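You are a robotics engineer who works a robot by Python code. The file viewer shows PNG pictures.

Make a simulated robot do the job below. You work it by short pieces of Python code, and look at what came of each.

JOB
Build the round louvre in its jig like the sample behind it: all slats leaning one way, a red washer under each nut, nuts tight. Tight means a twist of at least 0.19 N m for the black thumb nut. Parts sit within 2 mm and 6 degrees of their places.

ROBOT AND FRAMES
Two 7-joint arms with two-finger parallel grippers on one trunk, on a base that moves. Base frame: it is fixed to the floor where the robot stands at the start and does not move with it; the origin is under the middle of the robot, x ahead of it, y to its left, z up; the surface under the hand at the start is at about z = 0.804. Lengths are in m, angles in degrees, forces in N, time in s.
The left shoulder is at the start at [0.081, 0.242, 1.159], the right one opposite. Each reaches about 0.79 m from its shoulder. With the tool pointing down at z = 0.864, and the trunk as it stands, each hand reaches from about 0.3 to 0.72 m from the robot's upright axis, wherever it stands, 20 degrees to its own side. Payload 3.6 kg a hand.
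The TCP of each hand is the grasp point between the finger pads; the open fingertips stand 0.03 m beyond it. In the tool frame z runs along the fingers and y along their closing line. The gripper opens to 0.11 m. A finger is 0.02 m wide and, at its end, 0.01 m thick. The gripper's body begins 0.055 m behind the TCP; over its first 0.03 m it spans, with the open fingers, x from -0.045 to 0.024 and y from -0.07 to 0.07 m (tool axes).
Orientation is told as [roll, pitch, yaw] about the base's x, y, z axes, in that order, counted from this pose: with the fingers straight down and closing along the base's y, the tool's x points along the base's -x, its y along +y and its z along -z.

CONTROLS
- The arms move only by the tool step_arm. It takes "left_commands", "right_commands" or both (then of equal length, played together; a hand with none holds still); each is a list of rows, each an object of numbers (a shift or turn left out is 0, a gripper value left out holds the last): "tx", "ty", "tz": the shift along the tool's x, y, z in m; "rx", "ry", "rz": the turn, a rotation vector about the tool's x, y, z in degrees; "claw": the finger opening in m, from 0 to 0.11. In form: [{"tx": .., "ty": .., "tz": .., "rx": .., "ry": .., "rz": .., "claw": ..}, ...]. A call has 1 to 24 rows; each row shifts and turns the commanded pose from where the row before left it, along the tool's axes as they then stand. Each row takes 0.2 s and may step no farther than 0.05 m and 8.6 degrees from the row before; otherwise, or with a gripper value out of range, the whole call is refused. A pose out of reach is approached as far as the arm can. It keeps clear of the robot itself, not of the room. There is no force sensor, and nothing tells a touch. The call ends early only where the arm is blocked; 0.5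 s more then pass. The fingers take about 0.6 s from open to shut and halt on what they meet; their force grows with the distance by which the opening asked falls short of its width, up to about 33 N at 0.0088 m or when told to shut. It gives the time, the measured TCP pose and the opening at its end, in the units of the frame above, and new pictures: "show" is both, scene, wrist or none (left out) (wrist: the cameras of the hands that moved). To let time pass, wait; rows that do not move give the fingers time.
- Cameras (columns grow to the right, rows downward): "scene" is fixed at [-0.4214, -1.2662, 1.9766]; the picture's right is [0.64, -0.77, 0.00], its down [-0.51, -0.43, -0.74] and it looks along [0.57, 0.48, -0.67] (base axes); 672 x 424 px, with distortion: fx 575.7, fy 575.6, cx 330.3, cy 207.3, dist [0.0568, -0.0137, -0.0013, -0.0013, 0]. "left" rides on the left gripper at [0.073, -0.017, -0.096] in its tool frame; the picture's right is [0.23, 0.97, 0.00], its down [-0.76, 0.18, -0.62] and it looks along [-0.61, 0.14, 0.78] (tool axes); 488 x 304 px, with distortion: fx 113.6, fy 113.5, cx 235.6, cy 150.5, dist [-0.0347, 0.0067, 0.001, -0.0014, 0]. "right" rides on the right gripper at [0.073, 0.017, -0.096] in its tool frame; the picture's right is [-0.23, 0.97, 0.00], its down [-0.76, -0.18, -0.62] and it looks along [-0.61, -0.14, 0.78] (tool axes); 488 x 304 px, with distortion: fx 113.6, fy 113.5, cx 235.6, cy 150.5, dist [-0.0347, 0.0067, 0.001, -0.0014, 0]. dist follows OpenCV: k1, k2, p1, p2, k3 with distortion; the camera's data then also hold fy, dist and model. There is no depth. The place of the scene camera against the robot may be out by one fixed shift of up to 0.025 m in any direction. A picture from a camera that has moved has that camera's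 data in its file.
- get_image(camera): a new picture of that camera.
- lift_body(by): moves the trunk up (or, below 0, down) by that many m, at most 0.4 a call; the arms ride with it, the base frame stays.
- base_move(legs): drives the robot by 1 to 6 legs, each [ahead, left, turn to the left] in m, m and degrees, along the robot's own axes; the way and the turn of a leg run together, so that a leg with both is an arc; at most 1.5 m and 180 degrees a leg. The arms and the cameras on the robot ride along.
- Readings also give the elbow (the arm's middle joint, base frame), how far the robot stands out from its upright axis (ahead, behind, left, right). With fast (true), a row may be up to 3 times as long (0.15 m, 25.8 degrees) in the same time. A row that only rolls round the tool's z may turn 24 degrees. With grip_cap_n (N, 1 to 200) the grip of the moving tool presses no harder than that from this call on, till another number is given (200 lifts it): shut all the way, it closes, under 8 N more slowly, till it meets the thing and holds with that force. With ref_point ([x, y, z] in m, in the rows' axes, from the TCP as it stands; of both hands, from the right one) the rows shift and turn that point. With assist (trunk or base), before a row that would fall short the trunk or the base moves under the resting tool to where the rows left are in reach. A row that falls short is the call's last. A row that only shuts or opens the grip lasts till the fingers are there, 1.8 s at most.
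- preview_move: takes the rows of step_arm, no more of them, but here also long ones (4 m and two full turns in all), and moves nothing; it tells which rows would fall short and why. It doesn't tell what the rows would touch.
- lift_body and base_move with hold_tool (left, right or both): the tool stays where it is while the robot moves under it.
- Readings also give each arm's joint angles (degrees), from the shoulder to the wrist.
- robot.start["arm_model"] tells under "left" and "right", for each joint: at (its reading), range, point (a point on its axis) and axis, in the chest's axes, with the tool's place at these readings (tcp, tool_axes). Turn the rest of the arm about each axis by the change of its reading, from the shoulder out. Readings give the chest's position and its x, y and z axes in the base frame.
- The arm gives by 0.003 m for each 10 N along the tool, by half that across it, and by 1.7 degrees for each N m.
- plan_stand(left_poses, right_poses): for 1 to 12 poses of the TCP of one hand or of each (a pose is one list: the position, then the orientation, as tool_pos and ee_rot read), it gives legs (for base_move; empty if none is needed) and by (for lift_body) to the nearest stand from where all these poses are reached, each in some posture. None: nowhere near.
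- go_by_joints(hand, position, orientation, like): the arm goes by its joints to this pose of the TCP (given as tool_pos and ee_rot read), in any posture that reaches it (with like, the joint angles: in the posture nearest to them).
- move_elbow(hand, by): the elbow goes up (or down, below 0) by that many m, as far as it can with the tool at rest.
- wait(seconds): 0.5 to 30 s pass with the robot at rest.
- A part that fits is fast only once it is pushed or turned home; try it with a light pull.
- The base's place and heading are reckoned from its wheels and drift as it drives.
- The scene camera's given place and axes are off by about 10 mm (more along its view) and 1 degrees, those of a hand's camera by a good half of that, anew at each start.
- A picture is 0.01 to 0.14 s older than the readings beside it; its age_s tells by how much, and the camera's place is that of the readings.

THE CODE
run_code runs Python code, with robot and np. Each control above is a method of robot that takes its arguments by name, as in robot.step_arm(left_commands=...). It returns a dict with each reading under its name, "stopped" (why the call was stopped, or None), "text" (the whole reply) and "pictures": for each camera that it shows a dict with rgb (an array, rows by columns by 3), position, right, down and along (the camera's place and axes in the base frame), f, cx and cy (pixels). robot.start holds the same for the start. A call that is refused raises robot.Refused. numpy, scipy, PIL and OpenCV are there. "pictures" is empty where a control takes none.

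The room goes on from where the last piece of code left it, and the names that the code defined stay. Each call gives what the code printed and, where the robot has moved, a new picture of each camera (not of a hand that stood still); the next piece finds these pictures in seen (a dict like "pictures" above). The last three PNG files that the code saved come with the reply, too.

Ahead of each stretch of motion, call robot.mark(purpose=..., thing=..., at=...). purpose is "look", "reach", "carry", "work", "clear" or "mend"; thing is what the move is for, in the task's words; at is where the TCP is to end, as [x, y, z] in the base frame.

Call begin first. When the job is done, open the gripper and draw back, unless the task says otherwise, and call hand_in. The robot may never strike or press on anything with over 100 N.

Request:
begin()

```text
The code runs in /workdir/runs/start0.
t: 0.0
left_tool_pos: [0.4104, -0.0233, 1.1551]
left_ee_rot: [0.0, 0.1, -0.1]
left_opening: 0.11
left_joint angles: [132.7, 8.4, -94.0, 91.2, 158.2, -110.3, 117.5]
left_elbow: [0.3449, 0.2584, 1.3279]
right_tool_pos: [0.3405, -0.457, 1.1342]
right_ee_rot: [0.0, -0.1, 0.0]
right_opening: 0.1097
right_joint angles: [32.2, 110.6, -4.4, 114.2, 157.7, -122.4, 63.6]
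right_elbow: [0.0669, -0.5342, 1.2692]
trunk travel left (down, up): [-0.275, 0.488]
robot x, y, heading: [0.0024, -0.0021, 0.0]
stands out: [0.469, 0.273, 0.313, 0.607]
chest position: [0.0621, 0.0006, 1.161]
chest axes: [[0.9852, 0.0, -0.1712], [0.0, 1.0, 0.0002], [0.1712, -0.0002, 0.9852]]
at 0 s; pictures: scene, right, left
```

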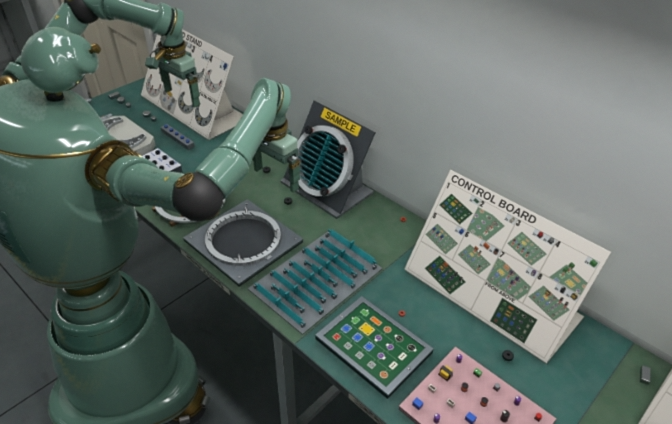

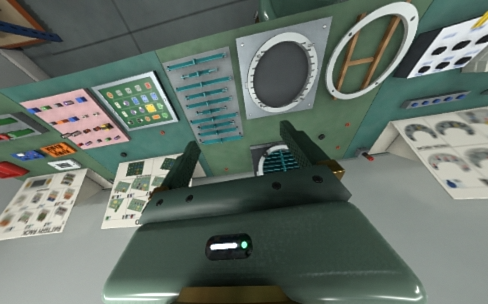

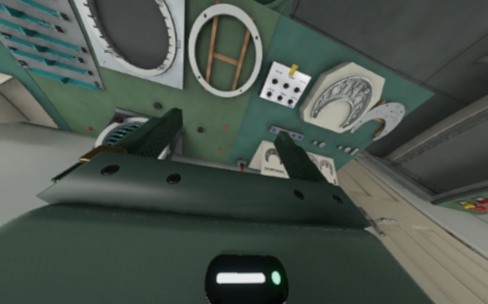

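```python
import cv2, json
from PIL import Image
S=robot.start
print(S.keys())
print(S['text'][:2000])
for k,p in S['pictures'].items():
    print(k,{a:b for a,b in p.items() if a!='rgb'})
print(json.dumps(S['arm_model'],default=lambda o:np.array(o).tolist()))
def crop(rgb,x0,y0,x1,y1,s,name):
    im=Image.fromarray(rgb[y0:y1,x0:x1]).resize(((x1-x0)*s,(y1-y0)*s),Image.LANCZOS); im.save(name)
crop(S['pictures']['scene']['rgb'],140,80,420,350,4,'a.png')
crop(S['pictures']['right']['rgb'],150,0,430,200,5,'b.png')
crop(S['pictures']['left']['rgb'],0,0,320,200,4,'c.png')
```

```text
dict_keys(['stopped', 'text', 't', 'left_tool_pos', 'left_ee_rot', 'left_opening', 'left_joint angles', 'left_elbow', 'right_tool_pos', 'right_ee_rot', 'right_opening', 'right_joint angles', 'right_elbow', 'trunk travel left (down, up)', 'robot x, y, heading', 'stands out', 'chest position', 'chest axes', 'pictures', 'arm_model'])
t: 0.0
left_tool_pos: [0.4104, -0.0233, 1.1551]
left_ee_rot: [0.0, 0.1, -0.1]
left_opening: 0.11
left_joint angles: [132.7, 8.4, -94.0, 91.2, 158.2, -110.3, 117.5]
left_elbow: [0.3449, 0.2584, 1.3279]
right_tool_pos: [0.3405, -0.457, 1.1342]
right_ee_rot: [0.0, -0.1, 0.0]
right_opening: 0.1097
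right_joint angles: [32.2, 110.6, -4.4, 114.2, 157.7, -122.4, 63.6]
right_elbow: [0.0669, -0.5342, 1.2692]
trunk travel left (down, up): [-0.275, 0.488]
robot x, y, heading: [0.0024, -0.0021, 0.0]
stands out: [0.469, 0.273, 0.313, 0.607]
chest position: [0.0621, 0.0006, 1.161]
chest axes: [[0.9852, 0.0, -0.1712], [0.0, 1.0, 0.0002], [0.1712, -0.0002, 0.9852]]
scene {'position': array([-0.4214, -1.2662,  1.9766]), 'right': array([ 0.644, -0.765,  0.   ]), 'down': array([-0.514 , -0.4327, -0.7407]), 'along': array([ 0.5666,  0.477 , -0.6719]), 'f': 575.7, 'cx': 330.3, 'cy': 207.3, 'fy': 575.6, 'dist': array([ 0.0568, -0.0137, -0.0013, -0.0013,  0.    ]), 'model': 'radial', 'age_s': 0.02}
right {'position': array([ 0.2693, -0.4409,  1.2307]), 'right': array([ 2.264e-01,  9.741e-01, -7.000e-04]), 'down': array([ 0.7621, -0.1766,  0.6229]), 'along': array([ 0.6065, -0.1416, -0.7823]), 'f': 113.6, 'cx': 235.6, 'cy': 150.5, 'fy': 113.5, 'dist': array([-0.0347,  0.0067,  0.001 , -0.0014,  0.    ]), 'model': 'radial', 'age_s': 0.036}
left {'position': array([ 0.3393, -0.04  ,  1.2486]), 'right': array([-2.266e-01,  9.740e-01,  2.000e-04]), 'down': array([0.7623, 0.1772, 0.6225]), 'along': array([ 0.6062,  0.1413, -0.7826]), 'f': 113.6, 'cx': 235.6, 'cy': 150.5, 'fy': 113.5, 'dist': array([-0.0347,  0.0067,  0.001 , -0.0014,  0.    ]), 'model': 'radial', 'age_s': 0.021}
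{"left": {"at": [132.68, 8.41, -93.97, 91.18, 158.16, -110.3, 117.47], "range": [[-66.0, 170.0], [-23.0, 147.0], [-147.0, 147.0], [2.0, 144.0], [-164.0, 164.0], [-164.0, 164.0], [-172.0, 172.0]], "point": [[0.0194, 0.1739, 0.0002], [0.0194, 0.242, 0.0001], [0.0875, 0.2557, 0.0629], [0.2507, 0.2589, 0.2109], [0.2849, 0.1713, 0.2336], [0.3121, -0.0225, 0.2404], [0.3215, -0.0225, 0.1862]], "axis": [[0.0, -1.0, 0.0002], [-0.6782, 0.0002, 0.7349], [-0.727, -0.1464, -0.6709], [0.6691, 0.0683, -0.74], [-0.1391, 0.9897, -0.0345], [-0.8426, 0.3995, 0.3611], [-0.1712, 0.0002, 0.9852]], "slides": [false, false, false, false, false, false, false], "tcp": [0.3446, -0.0225, 0.0532], "tool_axes": [[-0.9852, 0.0, -0.1712], [0.0001, 1.0, -0.0002], [0.1712, -0.0002, -0.9852]]}, "right": {"at": [32.2, 110.58, -4.43, 114.19, 157.74, -122.44, 63.6], "range": [[-66.0, 170.0], [-23.0, 147.0], [-147.0, 147.0], [2.0, 144.0], [-164.0, 164.0], [-164.0, 164.0], [-172.0, 172.0]], "point": [[0.0194, -0.1734, 0.0002], [0.0194, -0.2415, 0.0002], [0.0019, -0.3291, 0.0281], [-0.0134, -0.5343, 0.1068], [0.0734, -0.5265, 0.1487], [0.246, -0.4562, 0.2088], [0.2554, -0.4562, 0.1546]], "axis": [[0.0, -1.0, 0.0002], [-0.846, -0.0001, -0.5332], [-0.1875, -0.9361, 0.2976], [-0.4324, 0.3506, 0.8307], [0.8814, 0.3589, 0.3073], [0.8498, -0.3852, -0.3598], [0.1712, -0.0005, -0.9852]], "slides": [false, false, false, false, false, false, false], "tcp": [0.2786, -0.4563, 0.0216], "tool_axes": [[-0.9852, 0.0, -0.1712], [0.0001, 1.0, -0.0005], [0.1712, -0.0005, -0.9852]]}}
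at 0 s; pictures: a.png, b.png, c.png
```

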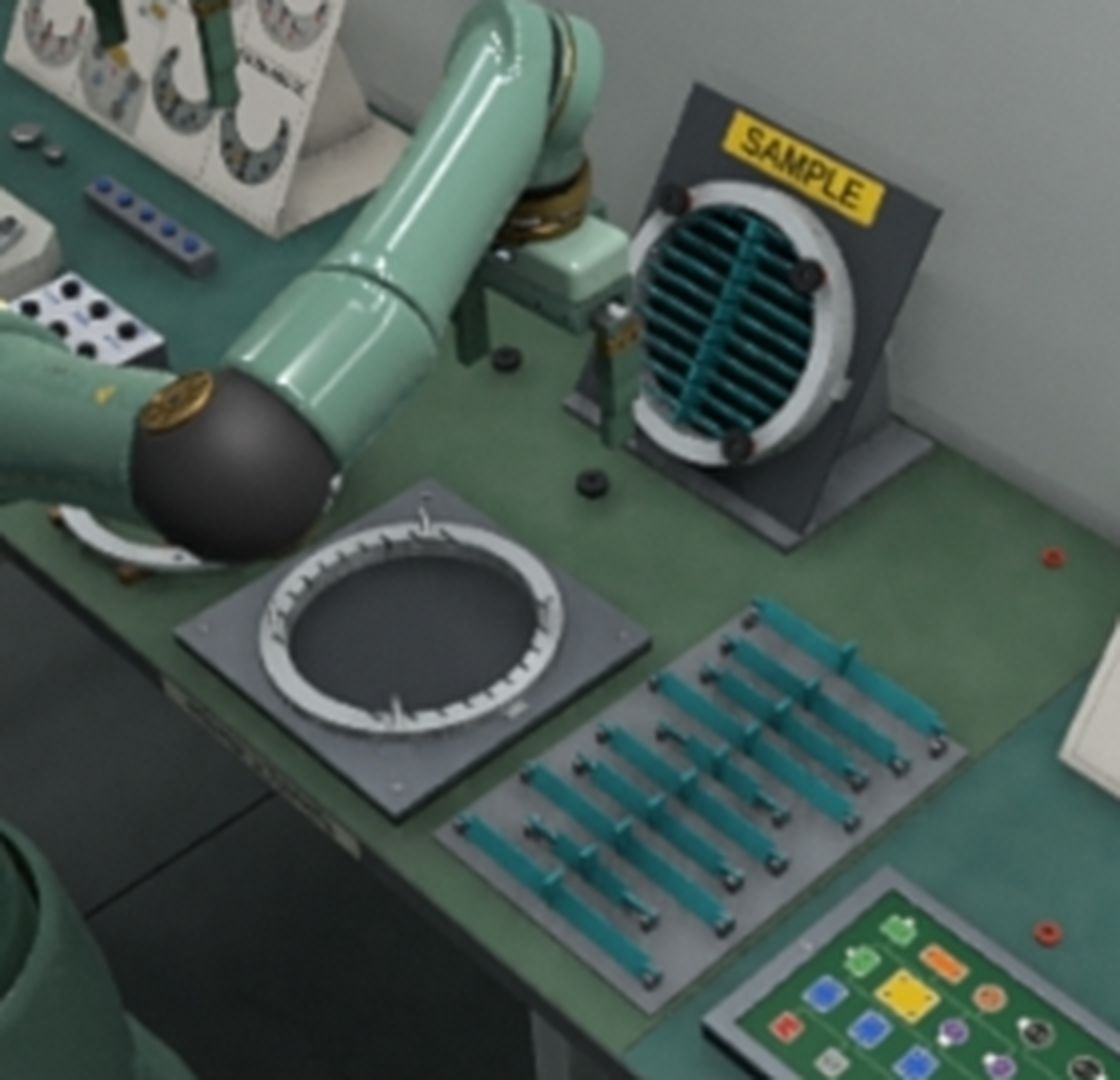

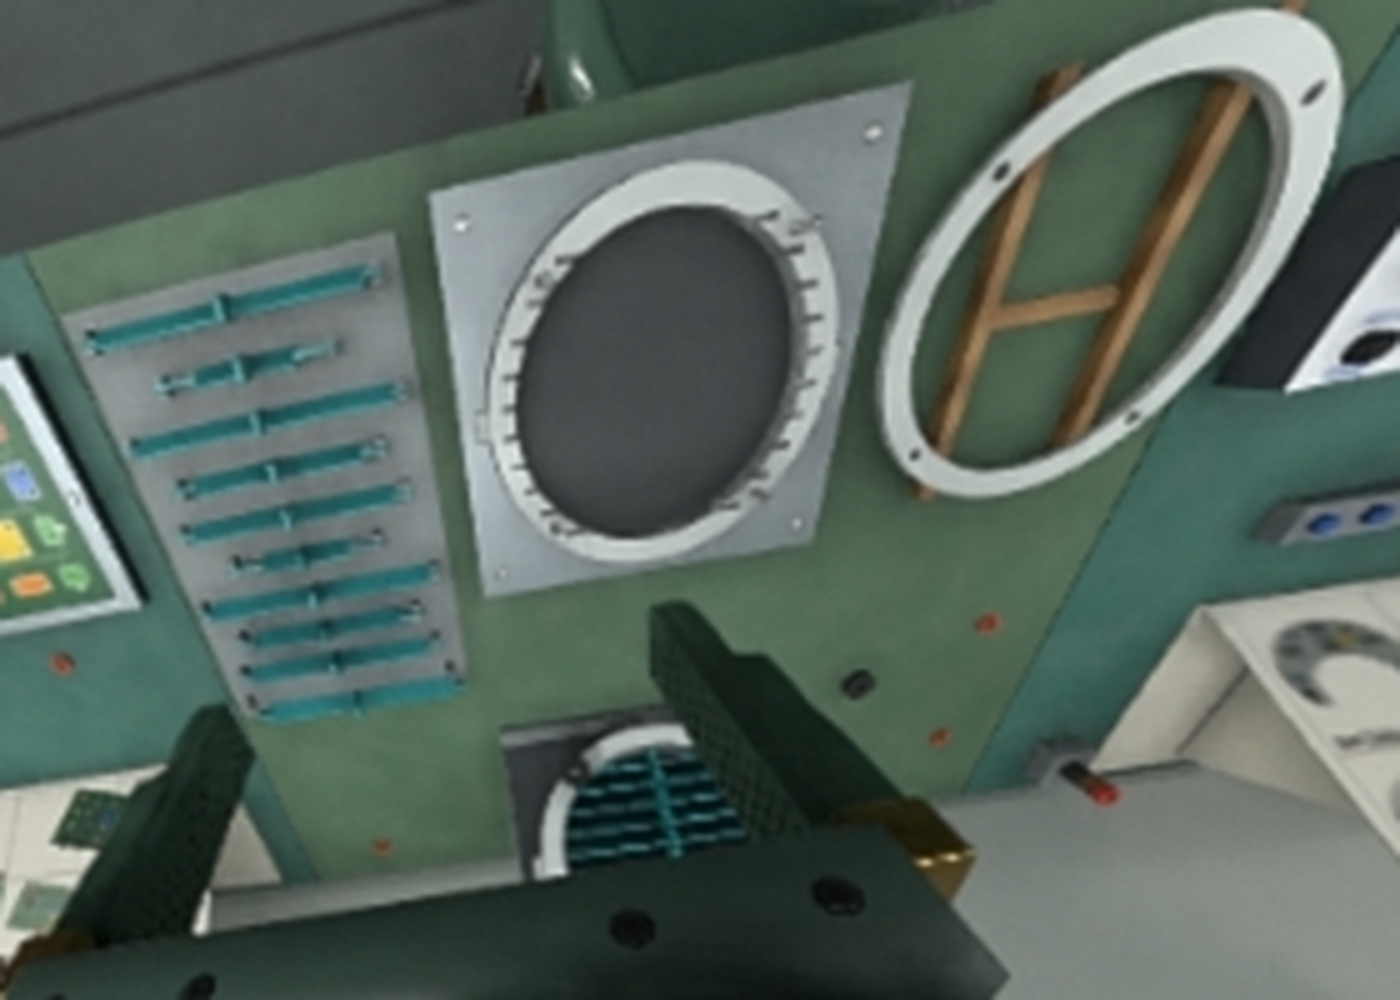

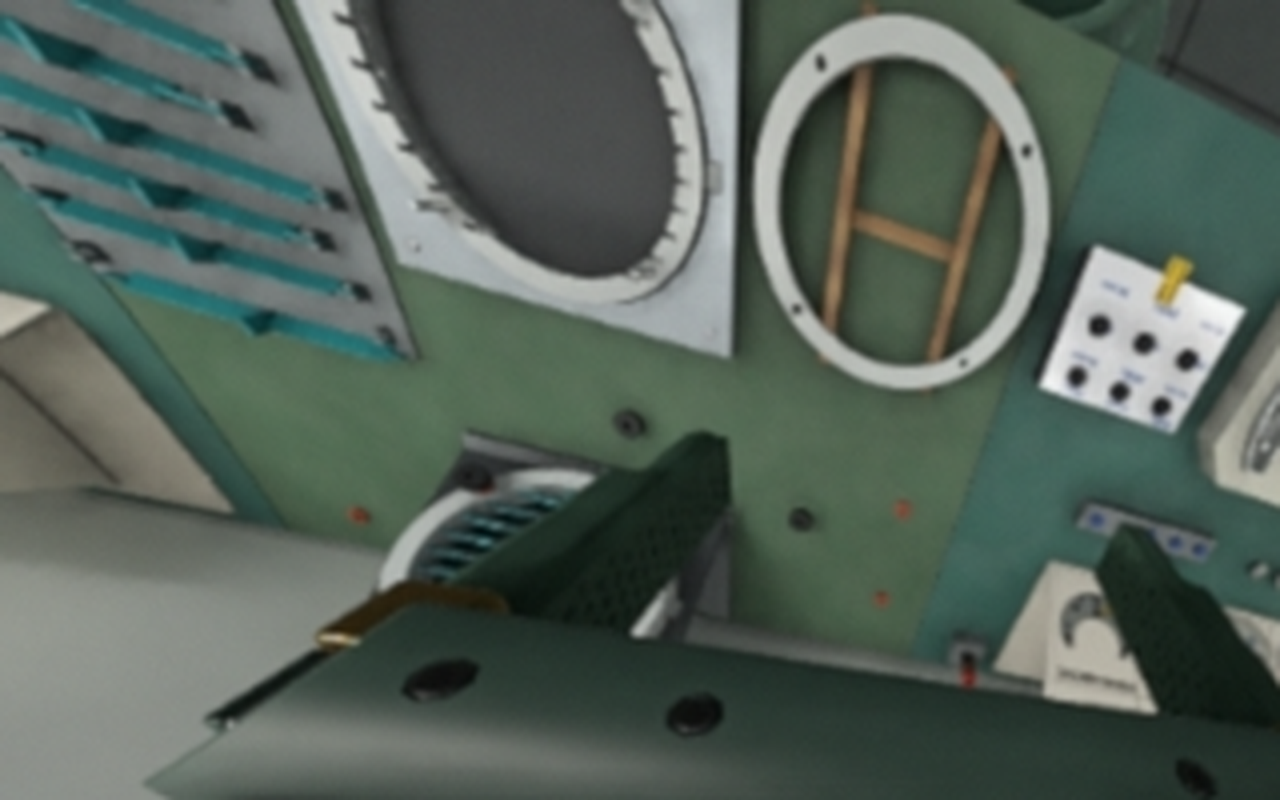

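```python
from scipy.spatial.transform import Rotation as Rot
def camR(p): 
    M=np.array([p['right'],p['down'],p['along']],float)
    u,s,vt=np.linalg.svd(M); return u@vt
def K(p): return np.array([[p['f'],0,p['cx']],[0,p['fy'],p['cy']],[0,0,1.]])
def proj(p,X):
    X=np.asarray(X,float); sh=X.shape[:-1]
    c=(X.reshape(-1,3)-p['position'])@camR(p).T
    z=c[:,2]; x=c[:,0]/z; y=c[:,1]/z
    k1,k2,p1,p2,k3=p['dist']; r2=x*x+y*y; rad=1+k1*r2+k2*r2**2+k3*r2**3
    xd=x*rad+2*p1*x*y+p2*(r2+2*x*x); yd=y*rad+p1*(r2+2*y*y)+2*p2*x*y
    u=p['f']*xd+p['cx']; v=p['fy']*yd+p['cy']
    u[z<=0]=-1e4
    return np.stack([u,v],-1).reshape(*sh,2)
def ray(p,uv):
    uv=np.asarray(uv,float).reshape(-1,1,2)
    n=cv2.undistortPointsIter(uv,K(p),np.array(p['dist'],float),None,None,(cv2.TERM_CRITERIA_COUNT|cv2.TERM_CRITERIA_EPS,100,1e-10)).reshape(-1,2)
    d=np.c_[n,np.ones(len(n))]@camR(p)
    return d/np.linalg.norm(d,axis=1,keepdims=True)
def onz(p,uv,z):
    d=ray(p,uv); t=(z-p['position'][2])/d[:,2]
    return p['position']+d*t[:,None]
from PIL import ImageDraw
def ortho(p,x0,x1,y0,y1,z,res=0.0005,name=None,grid=0.05,gain=1.0):
    # up = +x, left = +y
    xs=np.arange(x1,x0,-res); ys=np.arange(y1,y0,-res)
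    X=np.stack(list(np.meshgrid(xs,ys,indexing='ij'))+[np.full((len(xs),len(ys)),z)],-1)
    uv=proj(p,X).astype(np.float32)
    im=cv2.remap(p['rgb'],uv[...,0],uv[...,1],cv2.INTER_CUBIC)
    im=np.clip(im.astype(float)*gain,0,255).astype(np.uint8)
    if name:
        I=Image.fromarray(im); D=ImageDraw.Draw(I)
        if grid:
            for gx in np.arange(np.ceil(x0/grid)*grid,x1,grid):
                r=(x1-gx)/res; D.line([(0,r),(12,r)],fill=(255,255,0)); D.text((14,r-5),'%.3f'%gx,fill=(255,255,0))
                for gy in np.arange(np.ceil(y0/grid)*grid,y1,grid):
                    c=(y1-gy)/res; D.line([(c-3,r),(c+3,r)],fill=(255,255,0)); D.line([(c,r-3),(c,r+3)],fill=(255,255,0))
            for gy in np.arange(np.ceil(y0/grid)*grid,y1,grid):
                c=(y1-gy)/res; D.line([(c,0),(c,12)],fill=(255,255,0)); D.text((c-15,14),'%.3f'%gy,fill=(255,255,0))
        I.save(name)
    return im
P0=S['pictures']
for k in ['scene','right','left']:
    ortho(P0[k],0.15,0.9,-0.9,0.25,0.81,0.0008,k+'.png',0.1,1.3)
```

```text
at 0 s; pictures: scene.png, right.png, left.png
```

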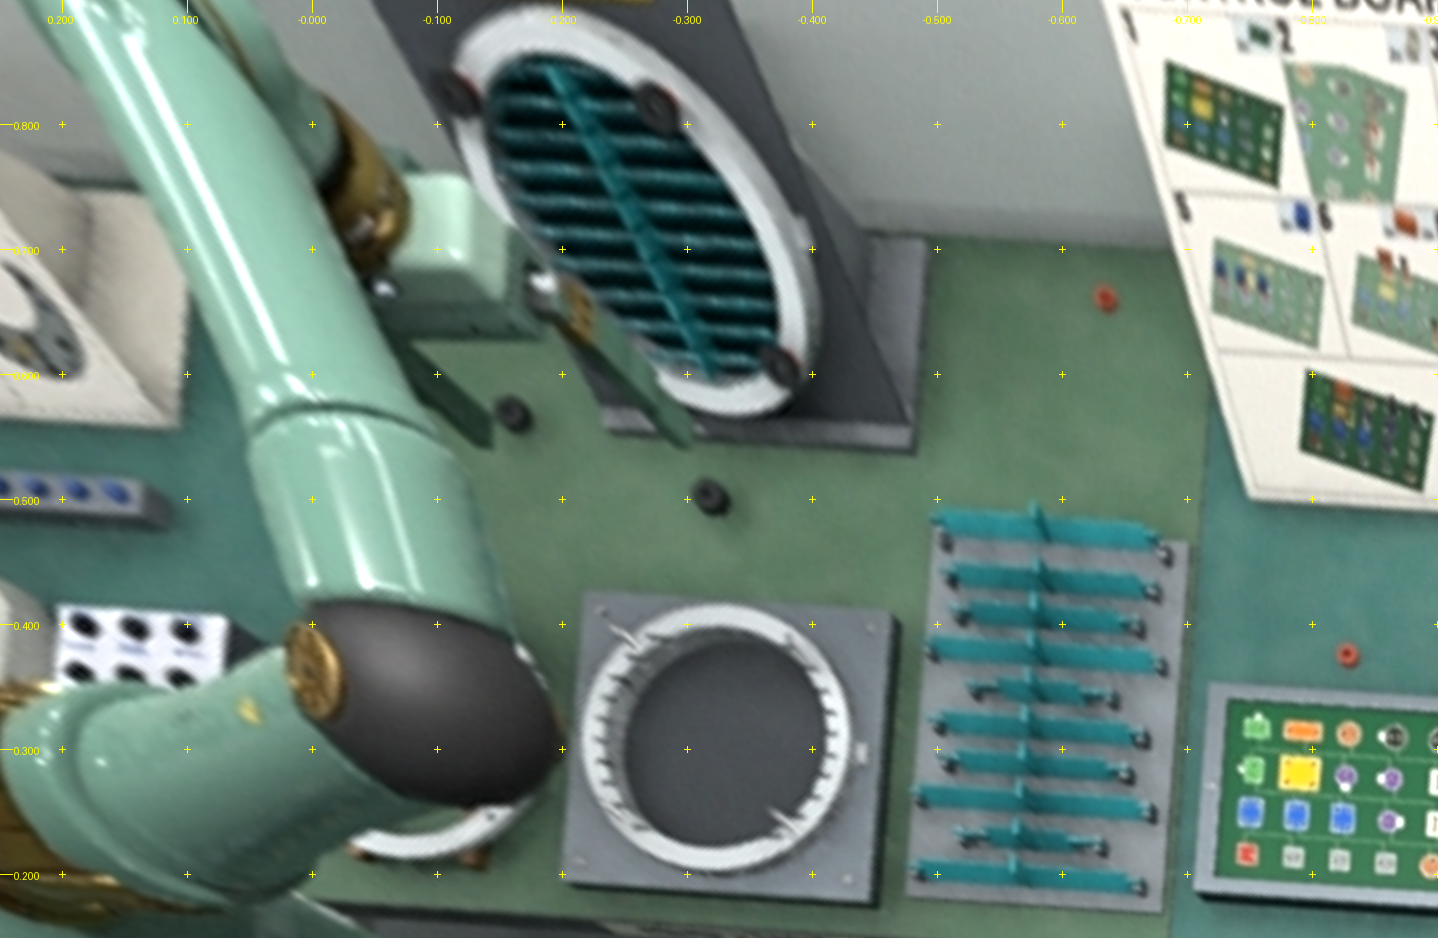

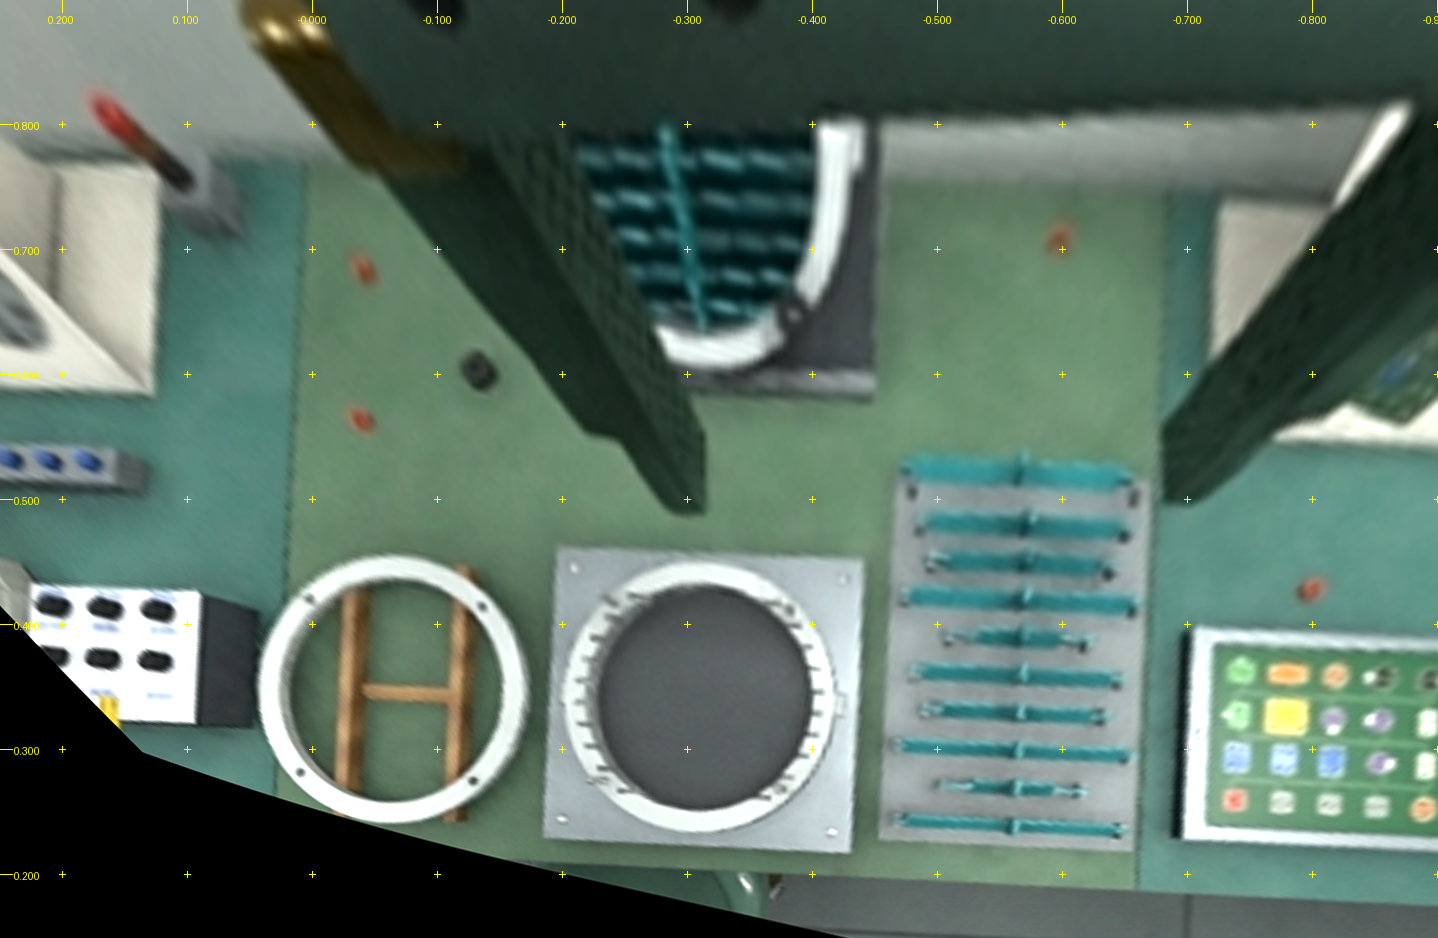

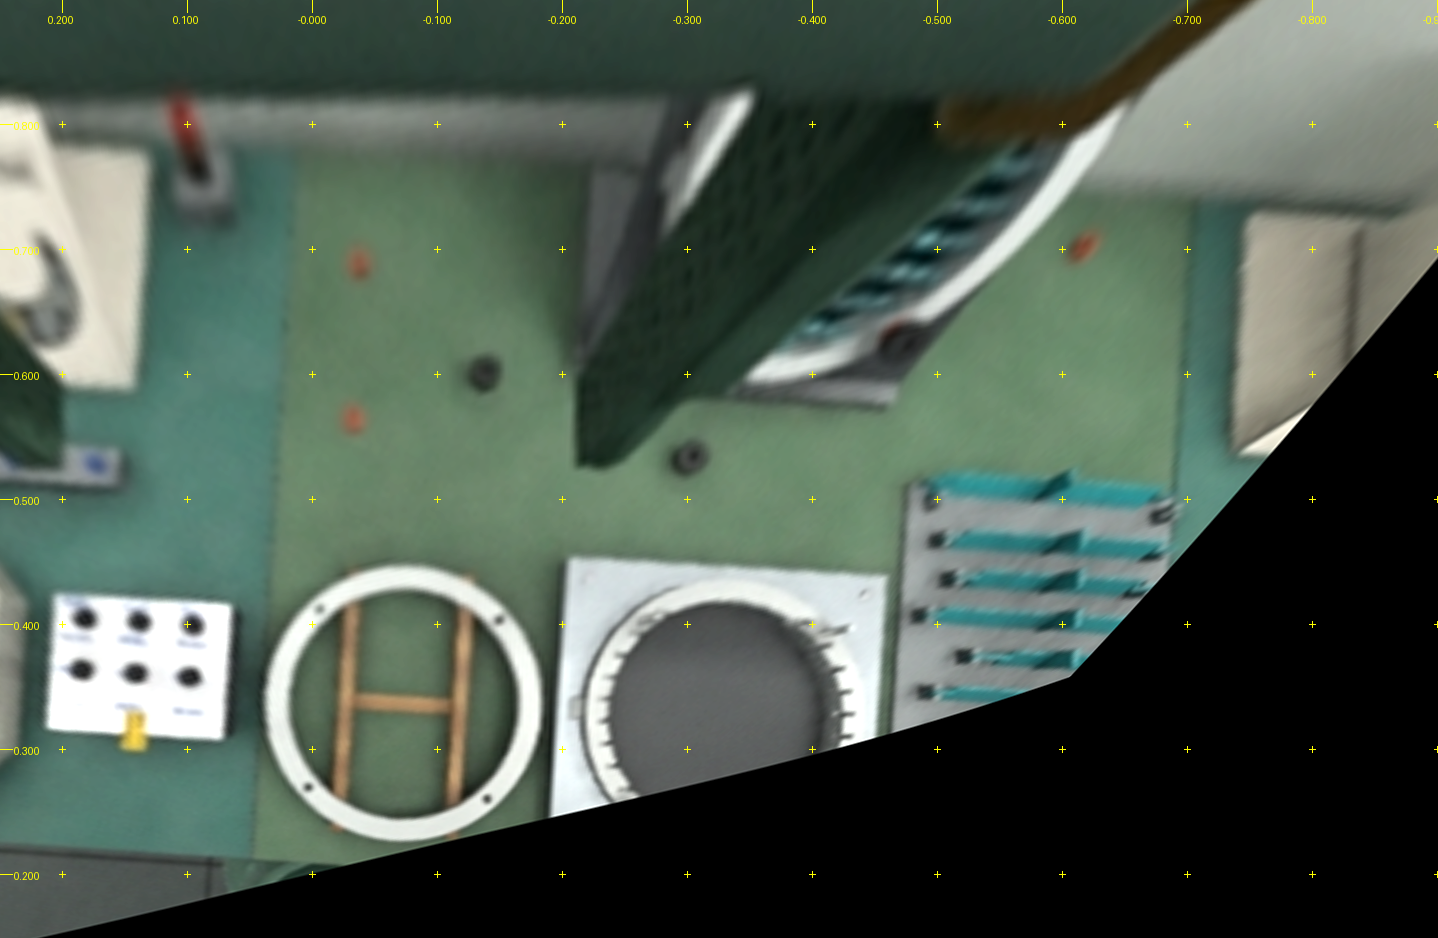

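```python
crop(P0['scene']['rgb'],0,0,672,424,2,'a.png')
crop(P0['right']['rgb'],0,0,488,304,3,'b.png')
crop(P0['left']['rgb'],200,0,488,220,5,'c.png')
```

```text
at 0 s; pictures: a.png, b.png, c.png
```

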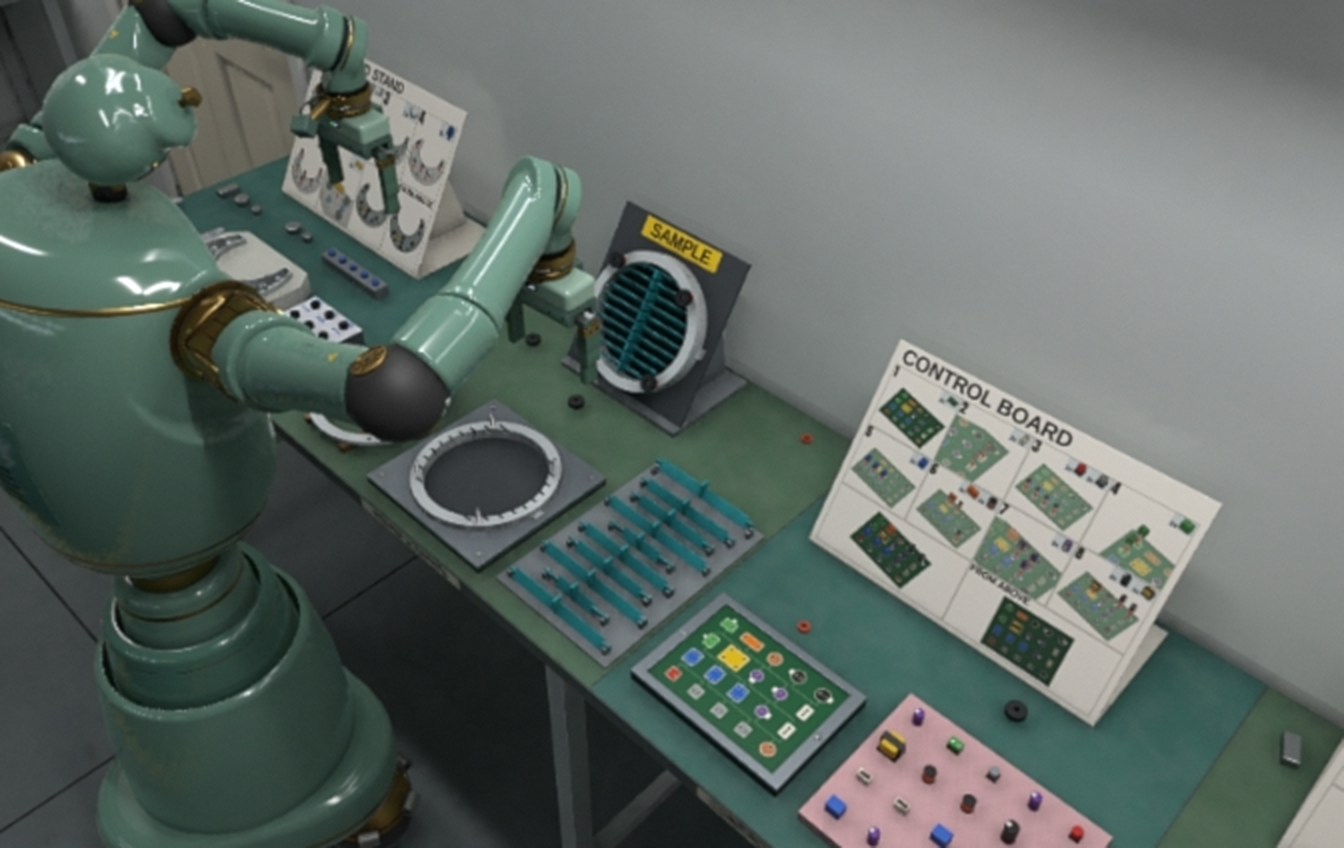

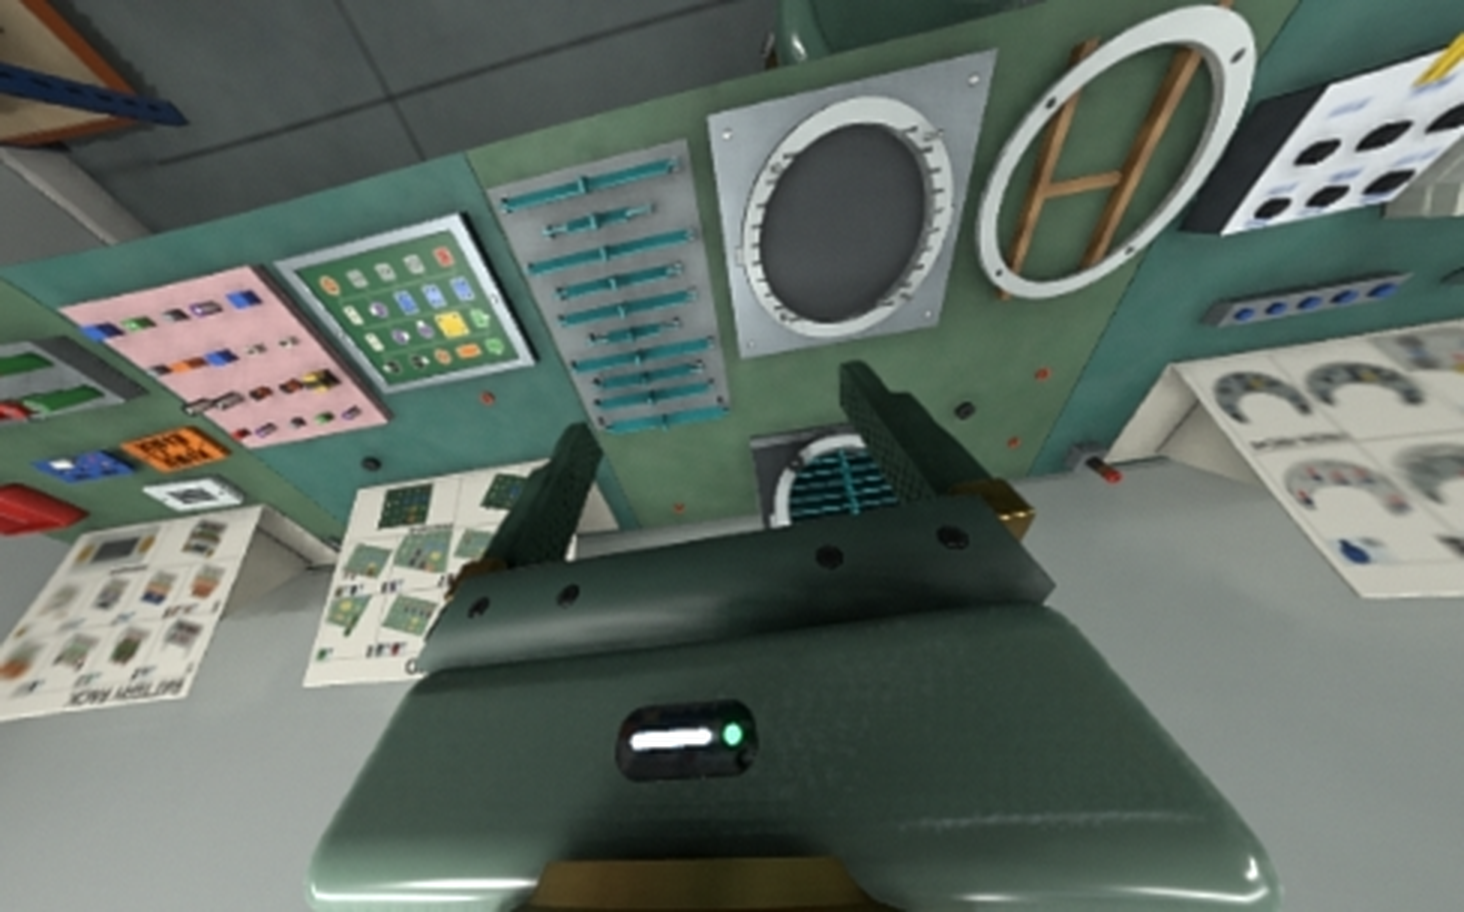

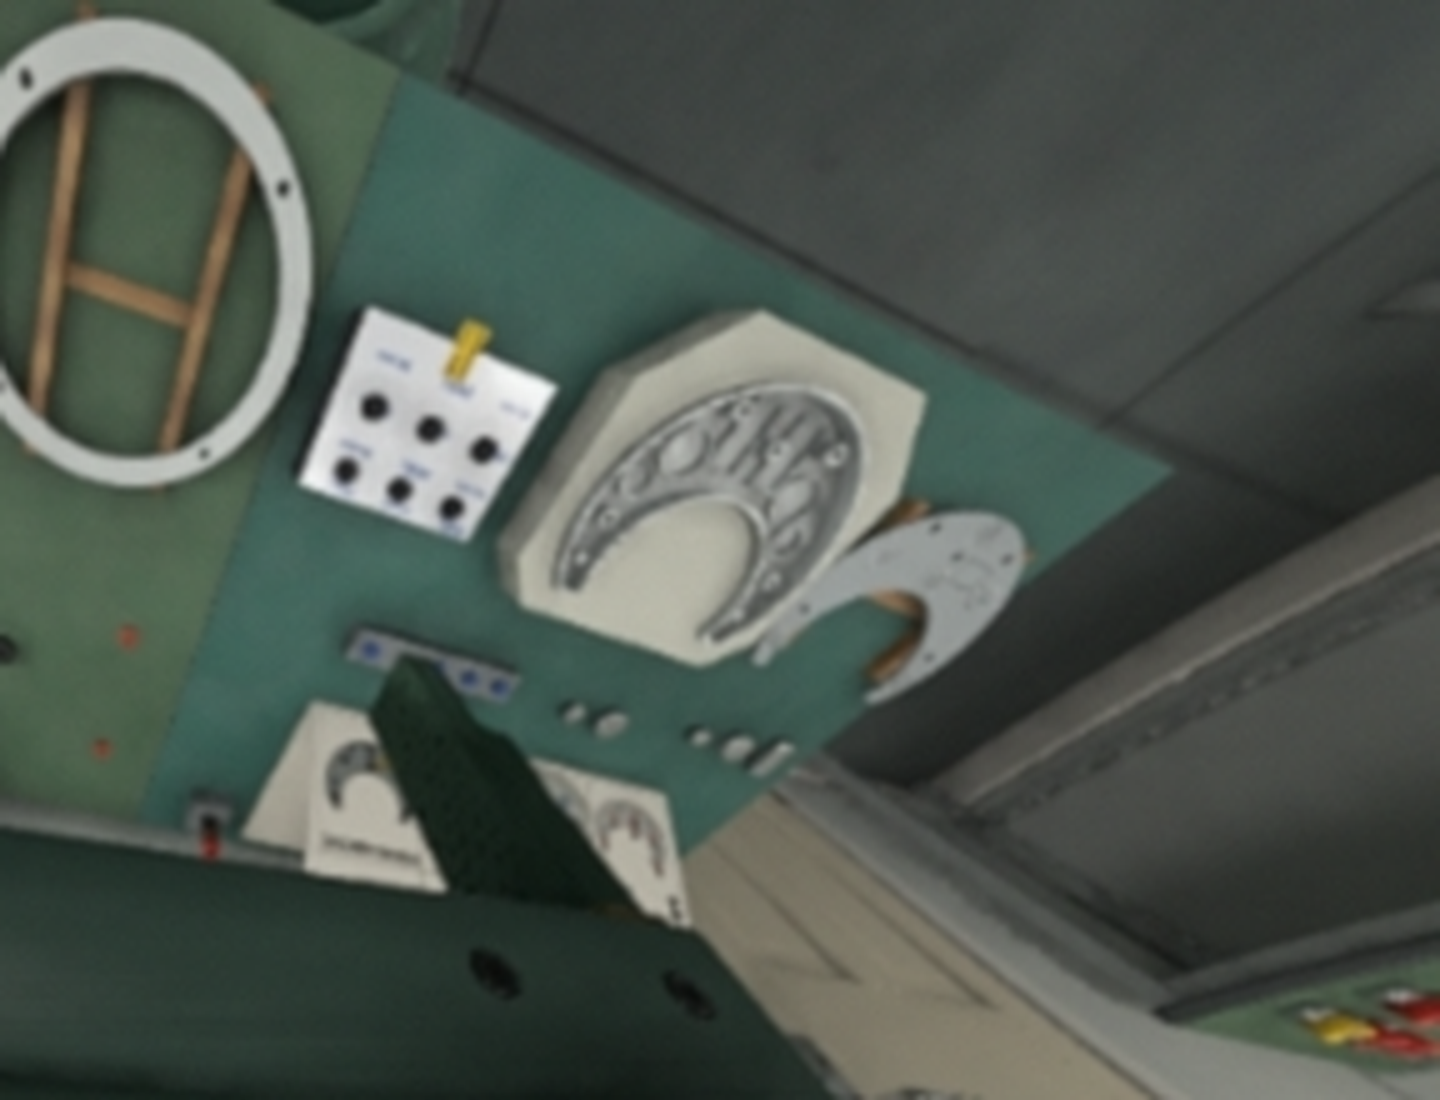

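```python
def crop(rgb,x0,y0,x1,y1,s,name,gamma=1.0):
    a=rgb[y0:y1,x0:x1].astype(float)/255
    a=(a**gamma*255).astype(np.uint8)
    im=Image.fromarray(a).resize(((x1-x0)*s,(y1-y0)*s),Image.BICUBIC); im.save(name)
crop(P0['scene']['rgb'],280,95,380,220,10,'a.png',0.7)
crop(P0['scene']['rgb'],180,195,310,290,10,'b.png',0.8)
crop(P0['scene']['rgb'],245,222,388,338,9,'c.png',0.8)
```

```text
at 0 s; pictures: a.png, b.png, c.png
```

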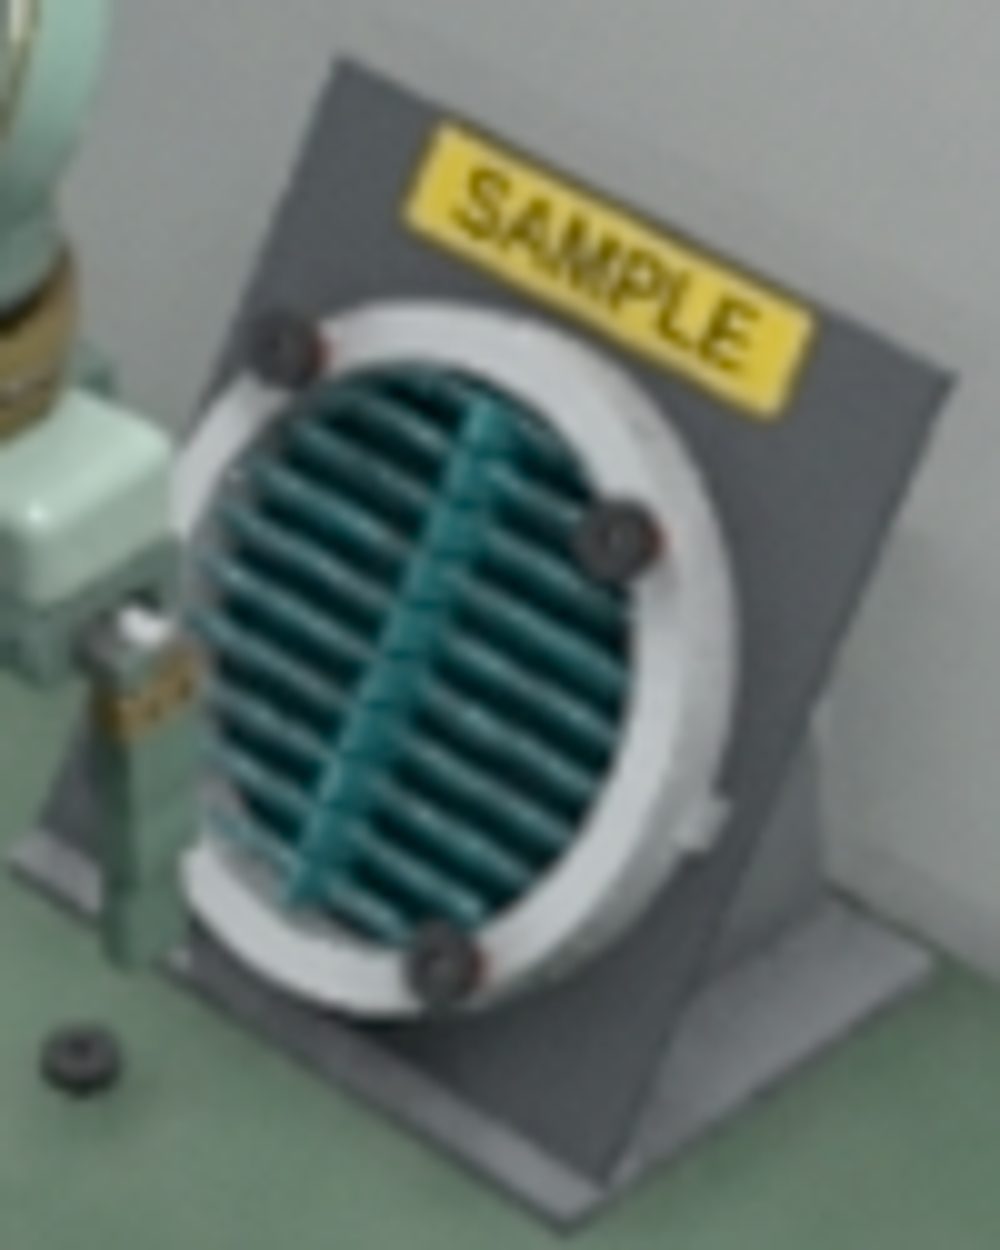

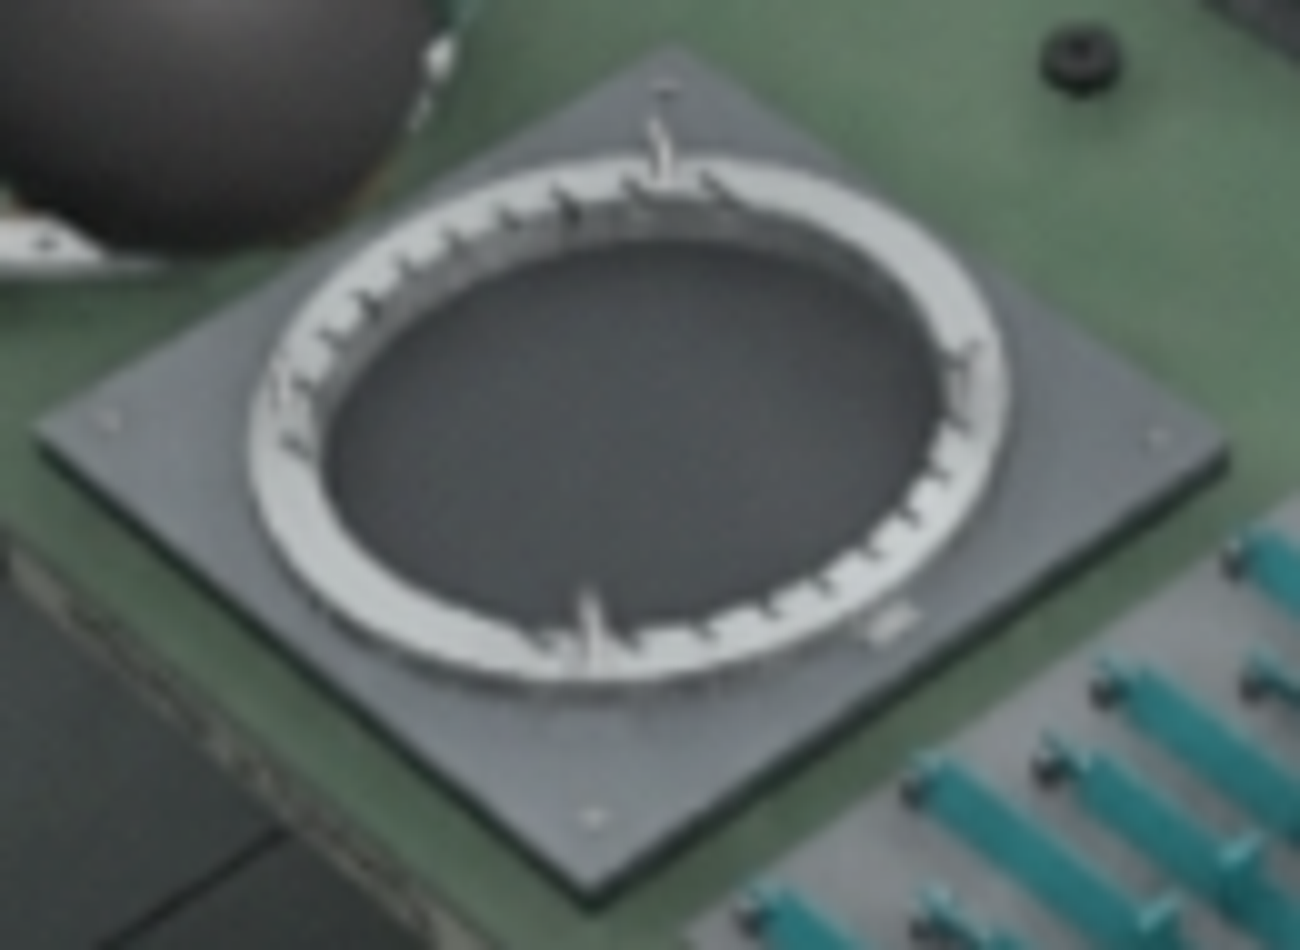

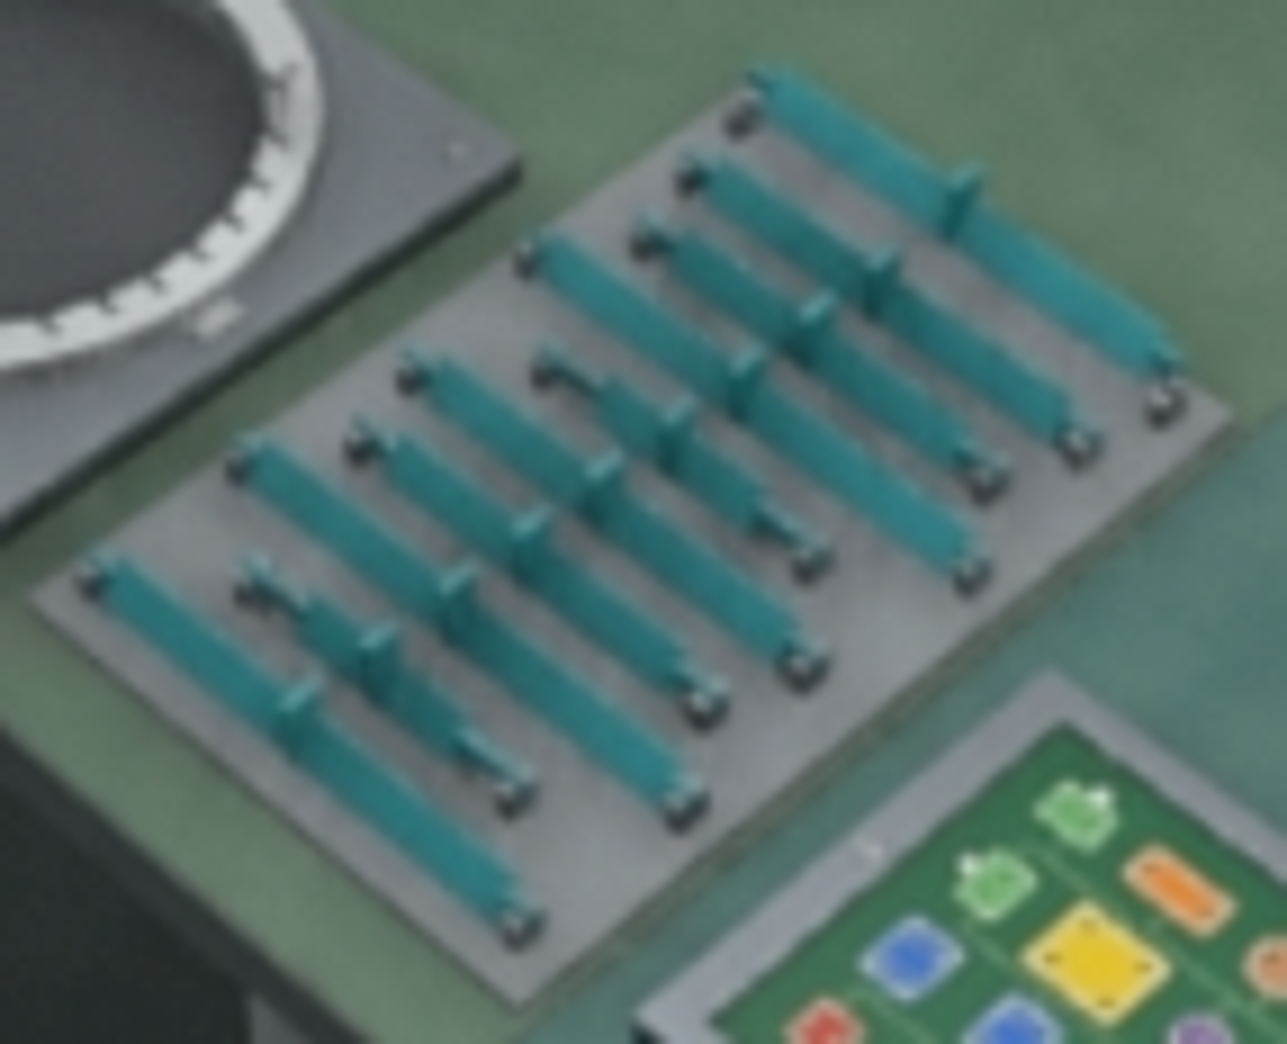

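```python
import pickle, time
R0=np.diag([-1.,1,-1])
def rpy2R(rpy): return Rot.from_euler('xyz',rpy,degrees=True).as_matrix()@R0
def R2rpy(R): return Rot.from_matrix(R@R0.T).as_euler('xyz',degrees=True)
last=dict(S)
cmd={h:[np.array(S[h+'_tool_pos'],float),rpy2R(S[h+'_ee_rot'])] for h in ['left','right']}
LOG=[]
def keep(r,tag=''):
    global last
    last=r
    for k,p in r['pictures'].items():
        p=dict(p); p['cam']=k; p['tag']=tag; p['base']=r.get('robot x, y, heading')
        if k!='scene':
            p['tp']=np.array(r[k+'_tool_pos'],float); p['tR']=rpy2R(r[k+'_ee_rot']); p['open']=r[k+'_opening']
        LOG.append(p)
    return r
keep(S,'start')
def mkrows(h,way,start=None,step=0.04,astep=8.0):
    # way: list of (pos, rpy or R, claw or None[, step])
    p,R=(cmd[h] if start is None else start); p=p.copy(); R=R.copy(); rows=[]
    for w in way:
        q=np.array(w[0],float) if w[0] is not None else p.copy()
        Q=R.copy() if w[1] is None else (np.array(w[1]) if np.shape(w[1])==(3,3) else rpy2R(w[1]))
        c=w[2] if len(w)>2 else None
        st=w[3] if len(w)>3 else step
        rv=Rot.from_matrix(R.T@Q).as_rotvec(); ang=np.degrees(np.linalg.norm(rv))
        n=max(1,int(np.ceil(np.linalg.norm(q-p)/st-1e-9)),int(np.ceil(ang/astep-1e-9)))
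        d=(q-p)/n; dR=Rot.from_rotvec(rv/n).as_matrix()
        for i in range(n):
            t=R.T@d; r=np.degrees(rv/n)
            row=dict(tx=float(t[0]),ty=float(t[1]),tz=float(t[2]),rx=float(r[0]),ry=float(r[1]),rz=float(r[2]))
            if c is not None: row['claw']=float(c)
            rows.append(row); p=p+d; R=R@dR
    return rows,[p,R]
def rep(h,r=None):
    r=r or last
    e=np.array(r[h+'_tool_pos'])-cmd[h][0]
    print('t',r['t'],h,'pos',r[h+'_tool_pos'],'rot',r[h+'_ee_rot'],'open',r[h+'_opening'],'err mm',np.round(e*1000,1),'stopped',r['stopped'])
def move(h,way,show=None,step=0.04,astep=8.0,tag='',**kw):
    rows,end=mkrows(h,way,step=step,astep=astep)
    for i in range(0,len(rows),24):
        a={h+'_commands':rows[i:i+24]}; a.update(kw)
        if show and i+24>=len(rows): a['show']=show
        r=robot.step_arm(**a); keep(r,tag)
        if r['stopped']:
            print(r['text']); break
    cmd[h]=end; rep(h,r)
    return r
def prev(h,way,**kw):
    rows,end=mkrows(h,way,step=0.3,astep=30)
    r=robot.preview_move(**{h+'_commands':rows}); print(r['text'])
def snap(cam,tag=''):
    r=robot.get_image(camera=cam)
    return r
r=snap('right'); print(r.keys()); print(r['text'])
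prev('right',[([0.25,-0.57,0.86],[0,0,0]),([0.52,-0.57,0.86],[0,0,0]),([0.41,-0.31,0.87],[0,0,0]),([0.26,-0.31,0.87],[0,0,0])])
print(robot.plan_stand(right_poses=[[0.25,-0.57,0.86,0,0,0],[0.52,-0.57,0.86,0,0,0],[0.26,-0.31,0.87,0,0,0],[0.42,-0.31,0.87,0,0,0],[0.70,-0.61,0.835,0,0,0],[0.425,-0.8,0.835,0,0,0]])['text'])
```

```text
dict_keys(['stopped', 'text', 'taken', 'pictures'])
taken
right hand would fall short: row 5 (row 5: joint 4 at its end (1 is at the shoulder); short by 0.034 m and 0.0 degrees; the last pose is in reach with the trunk moved by 0.05 m; with assist the robot looks for a place from which the rows are in reach)
legs: [[0.075, -0.3, 0.0], [0.0, 0.0, 60.0]]
by: 0.2
at 0 s; pictures: scene
```

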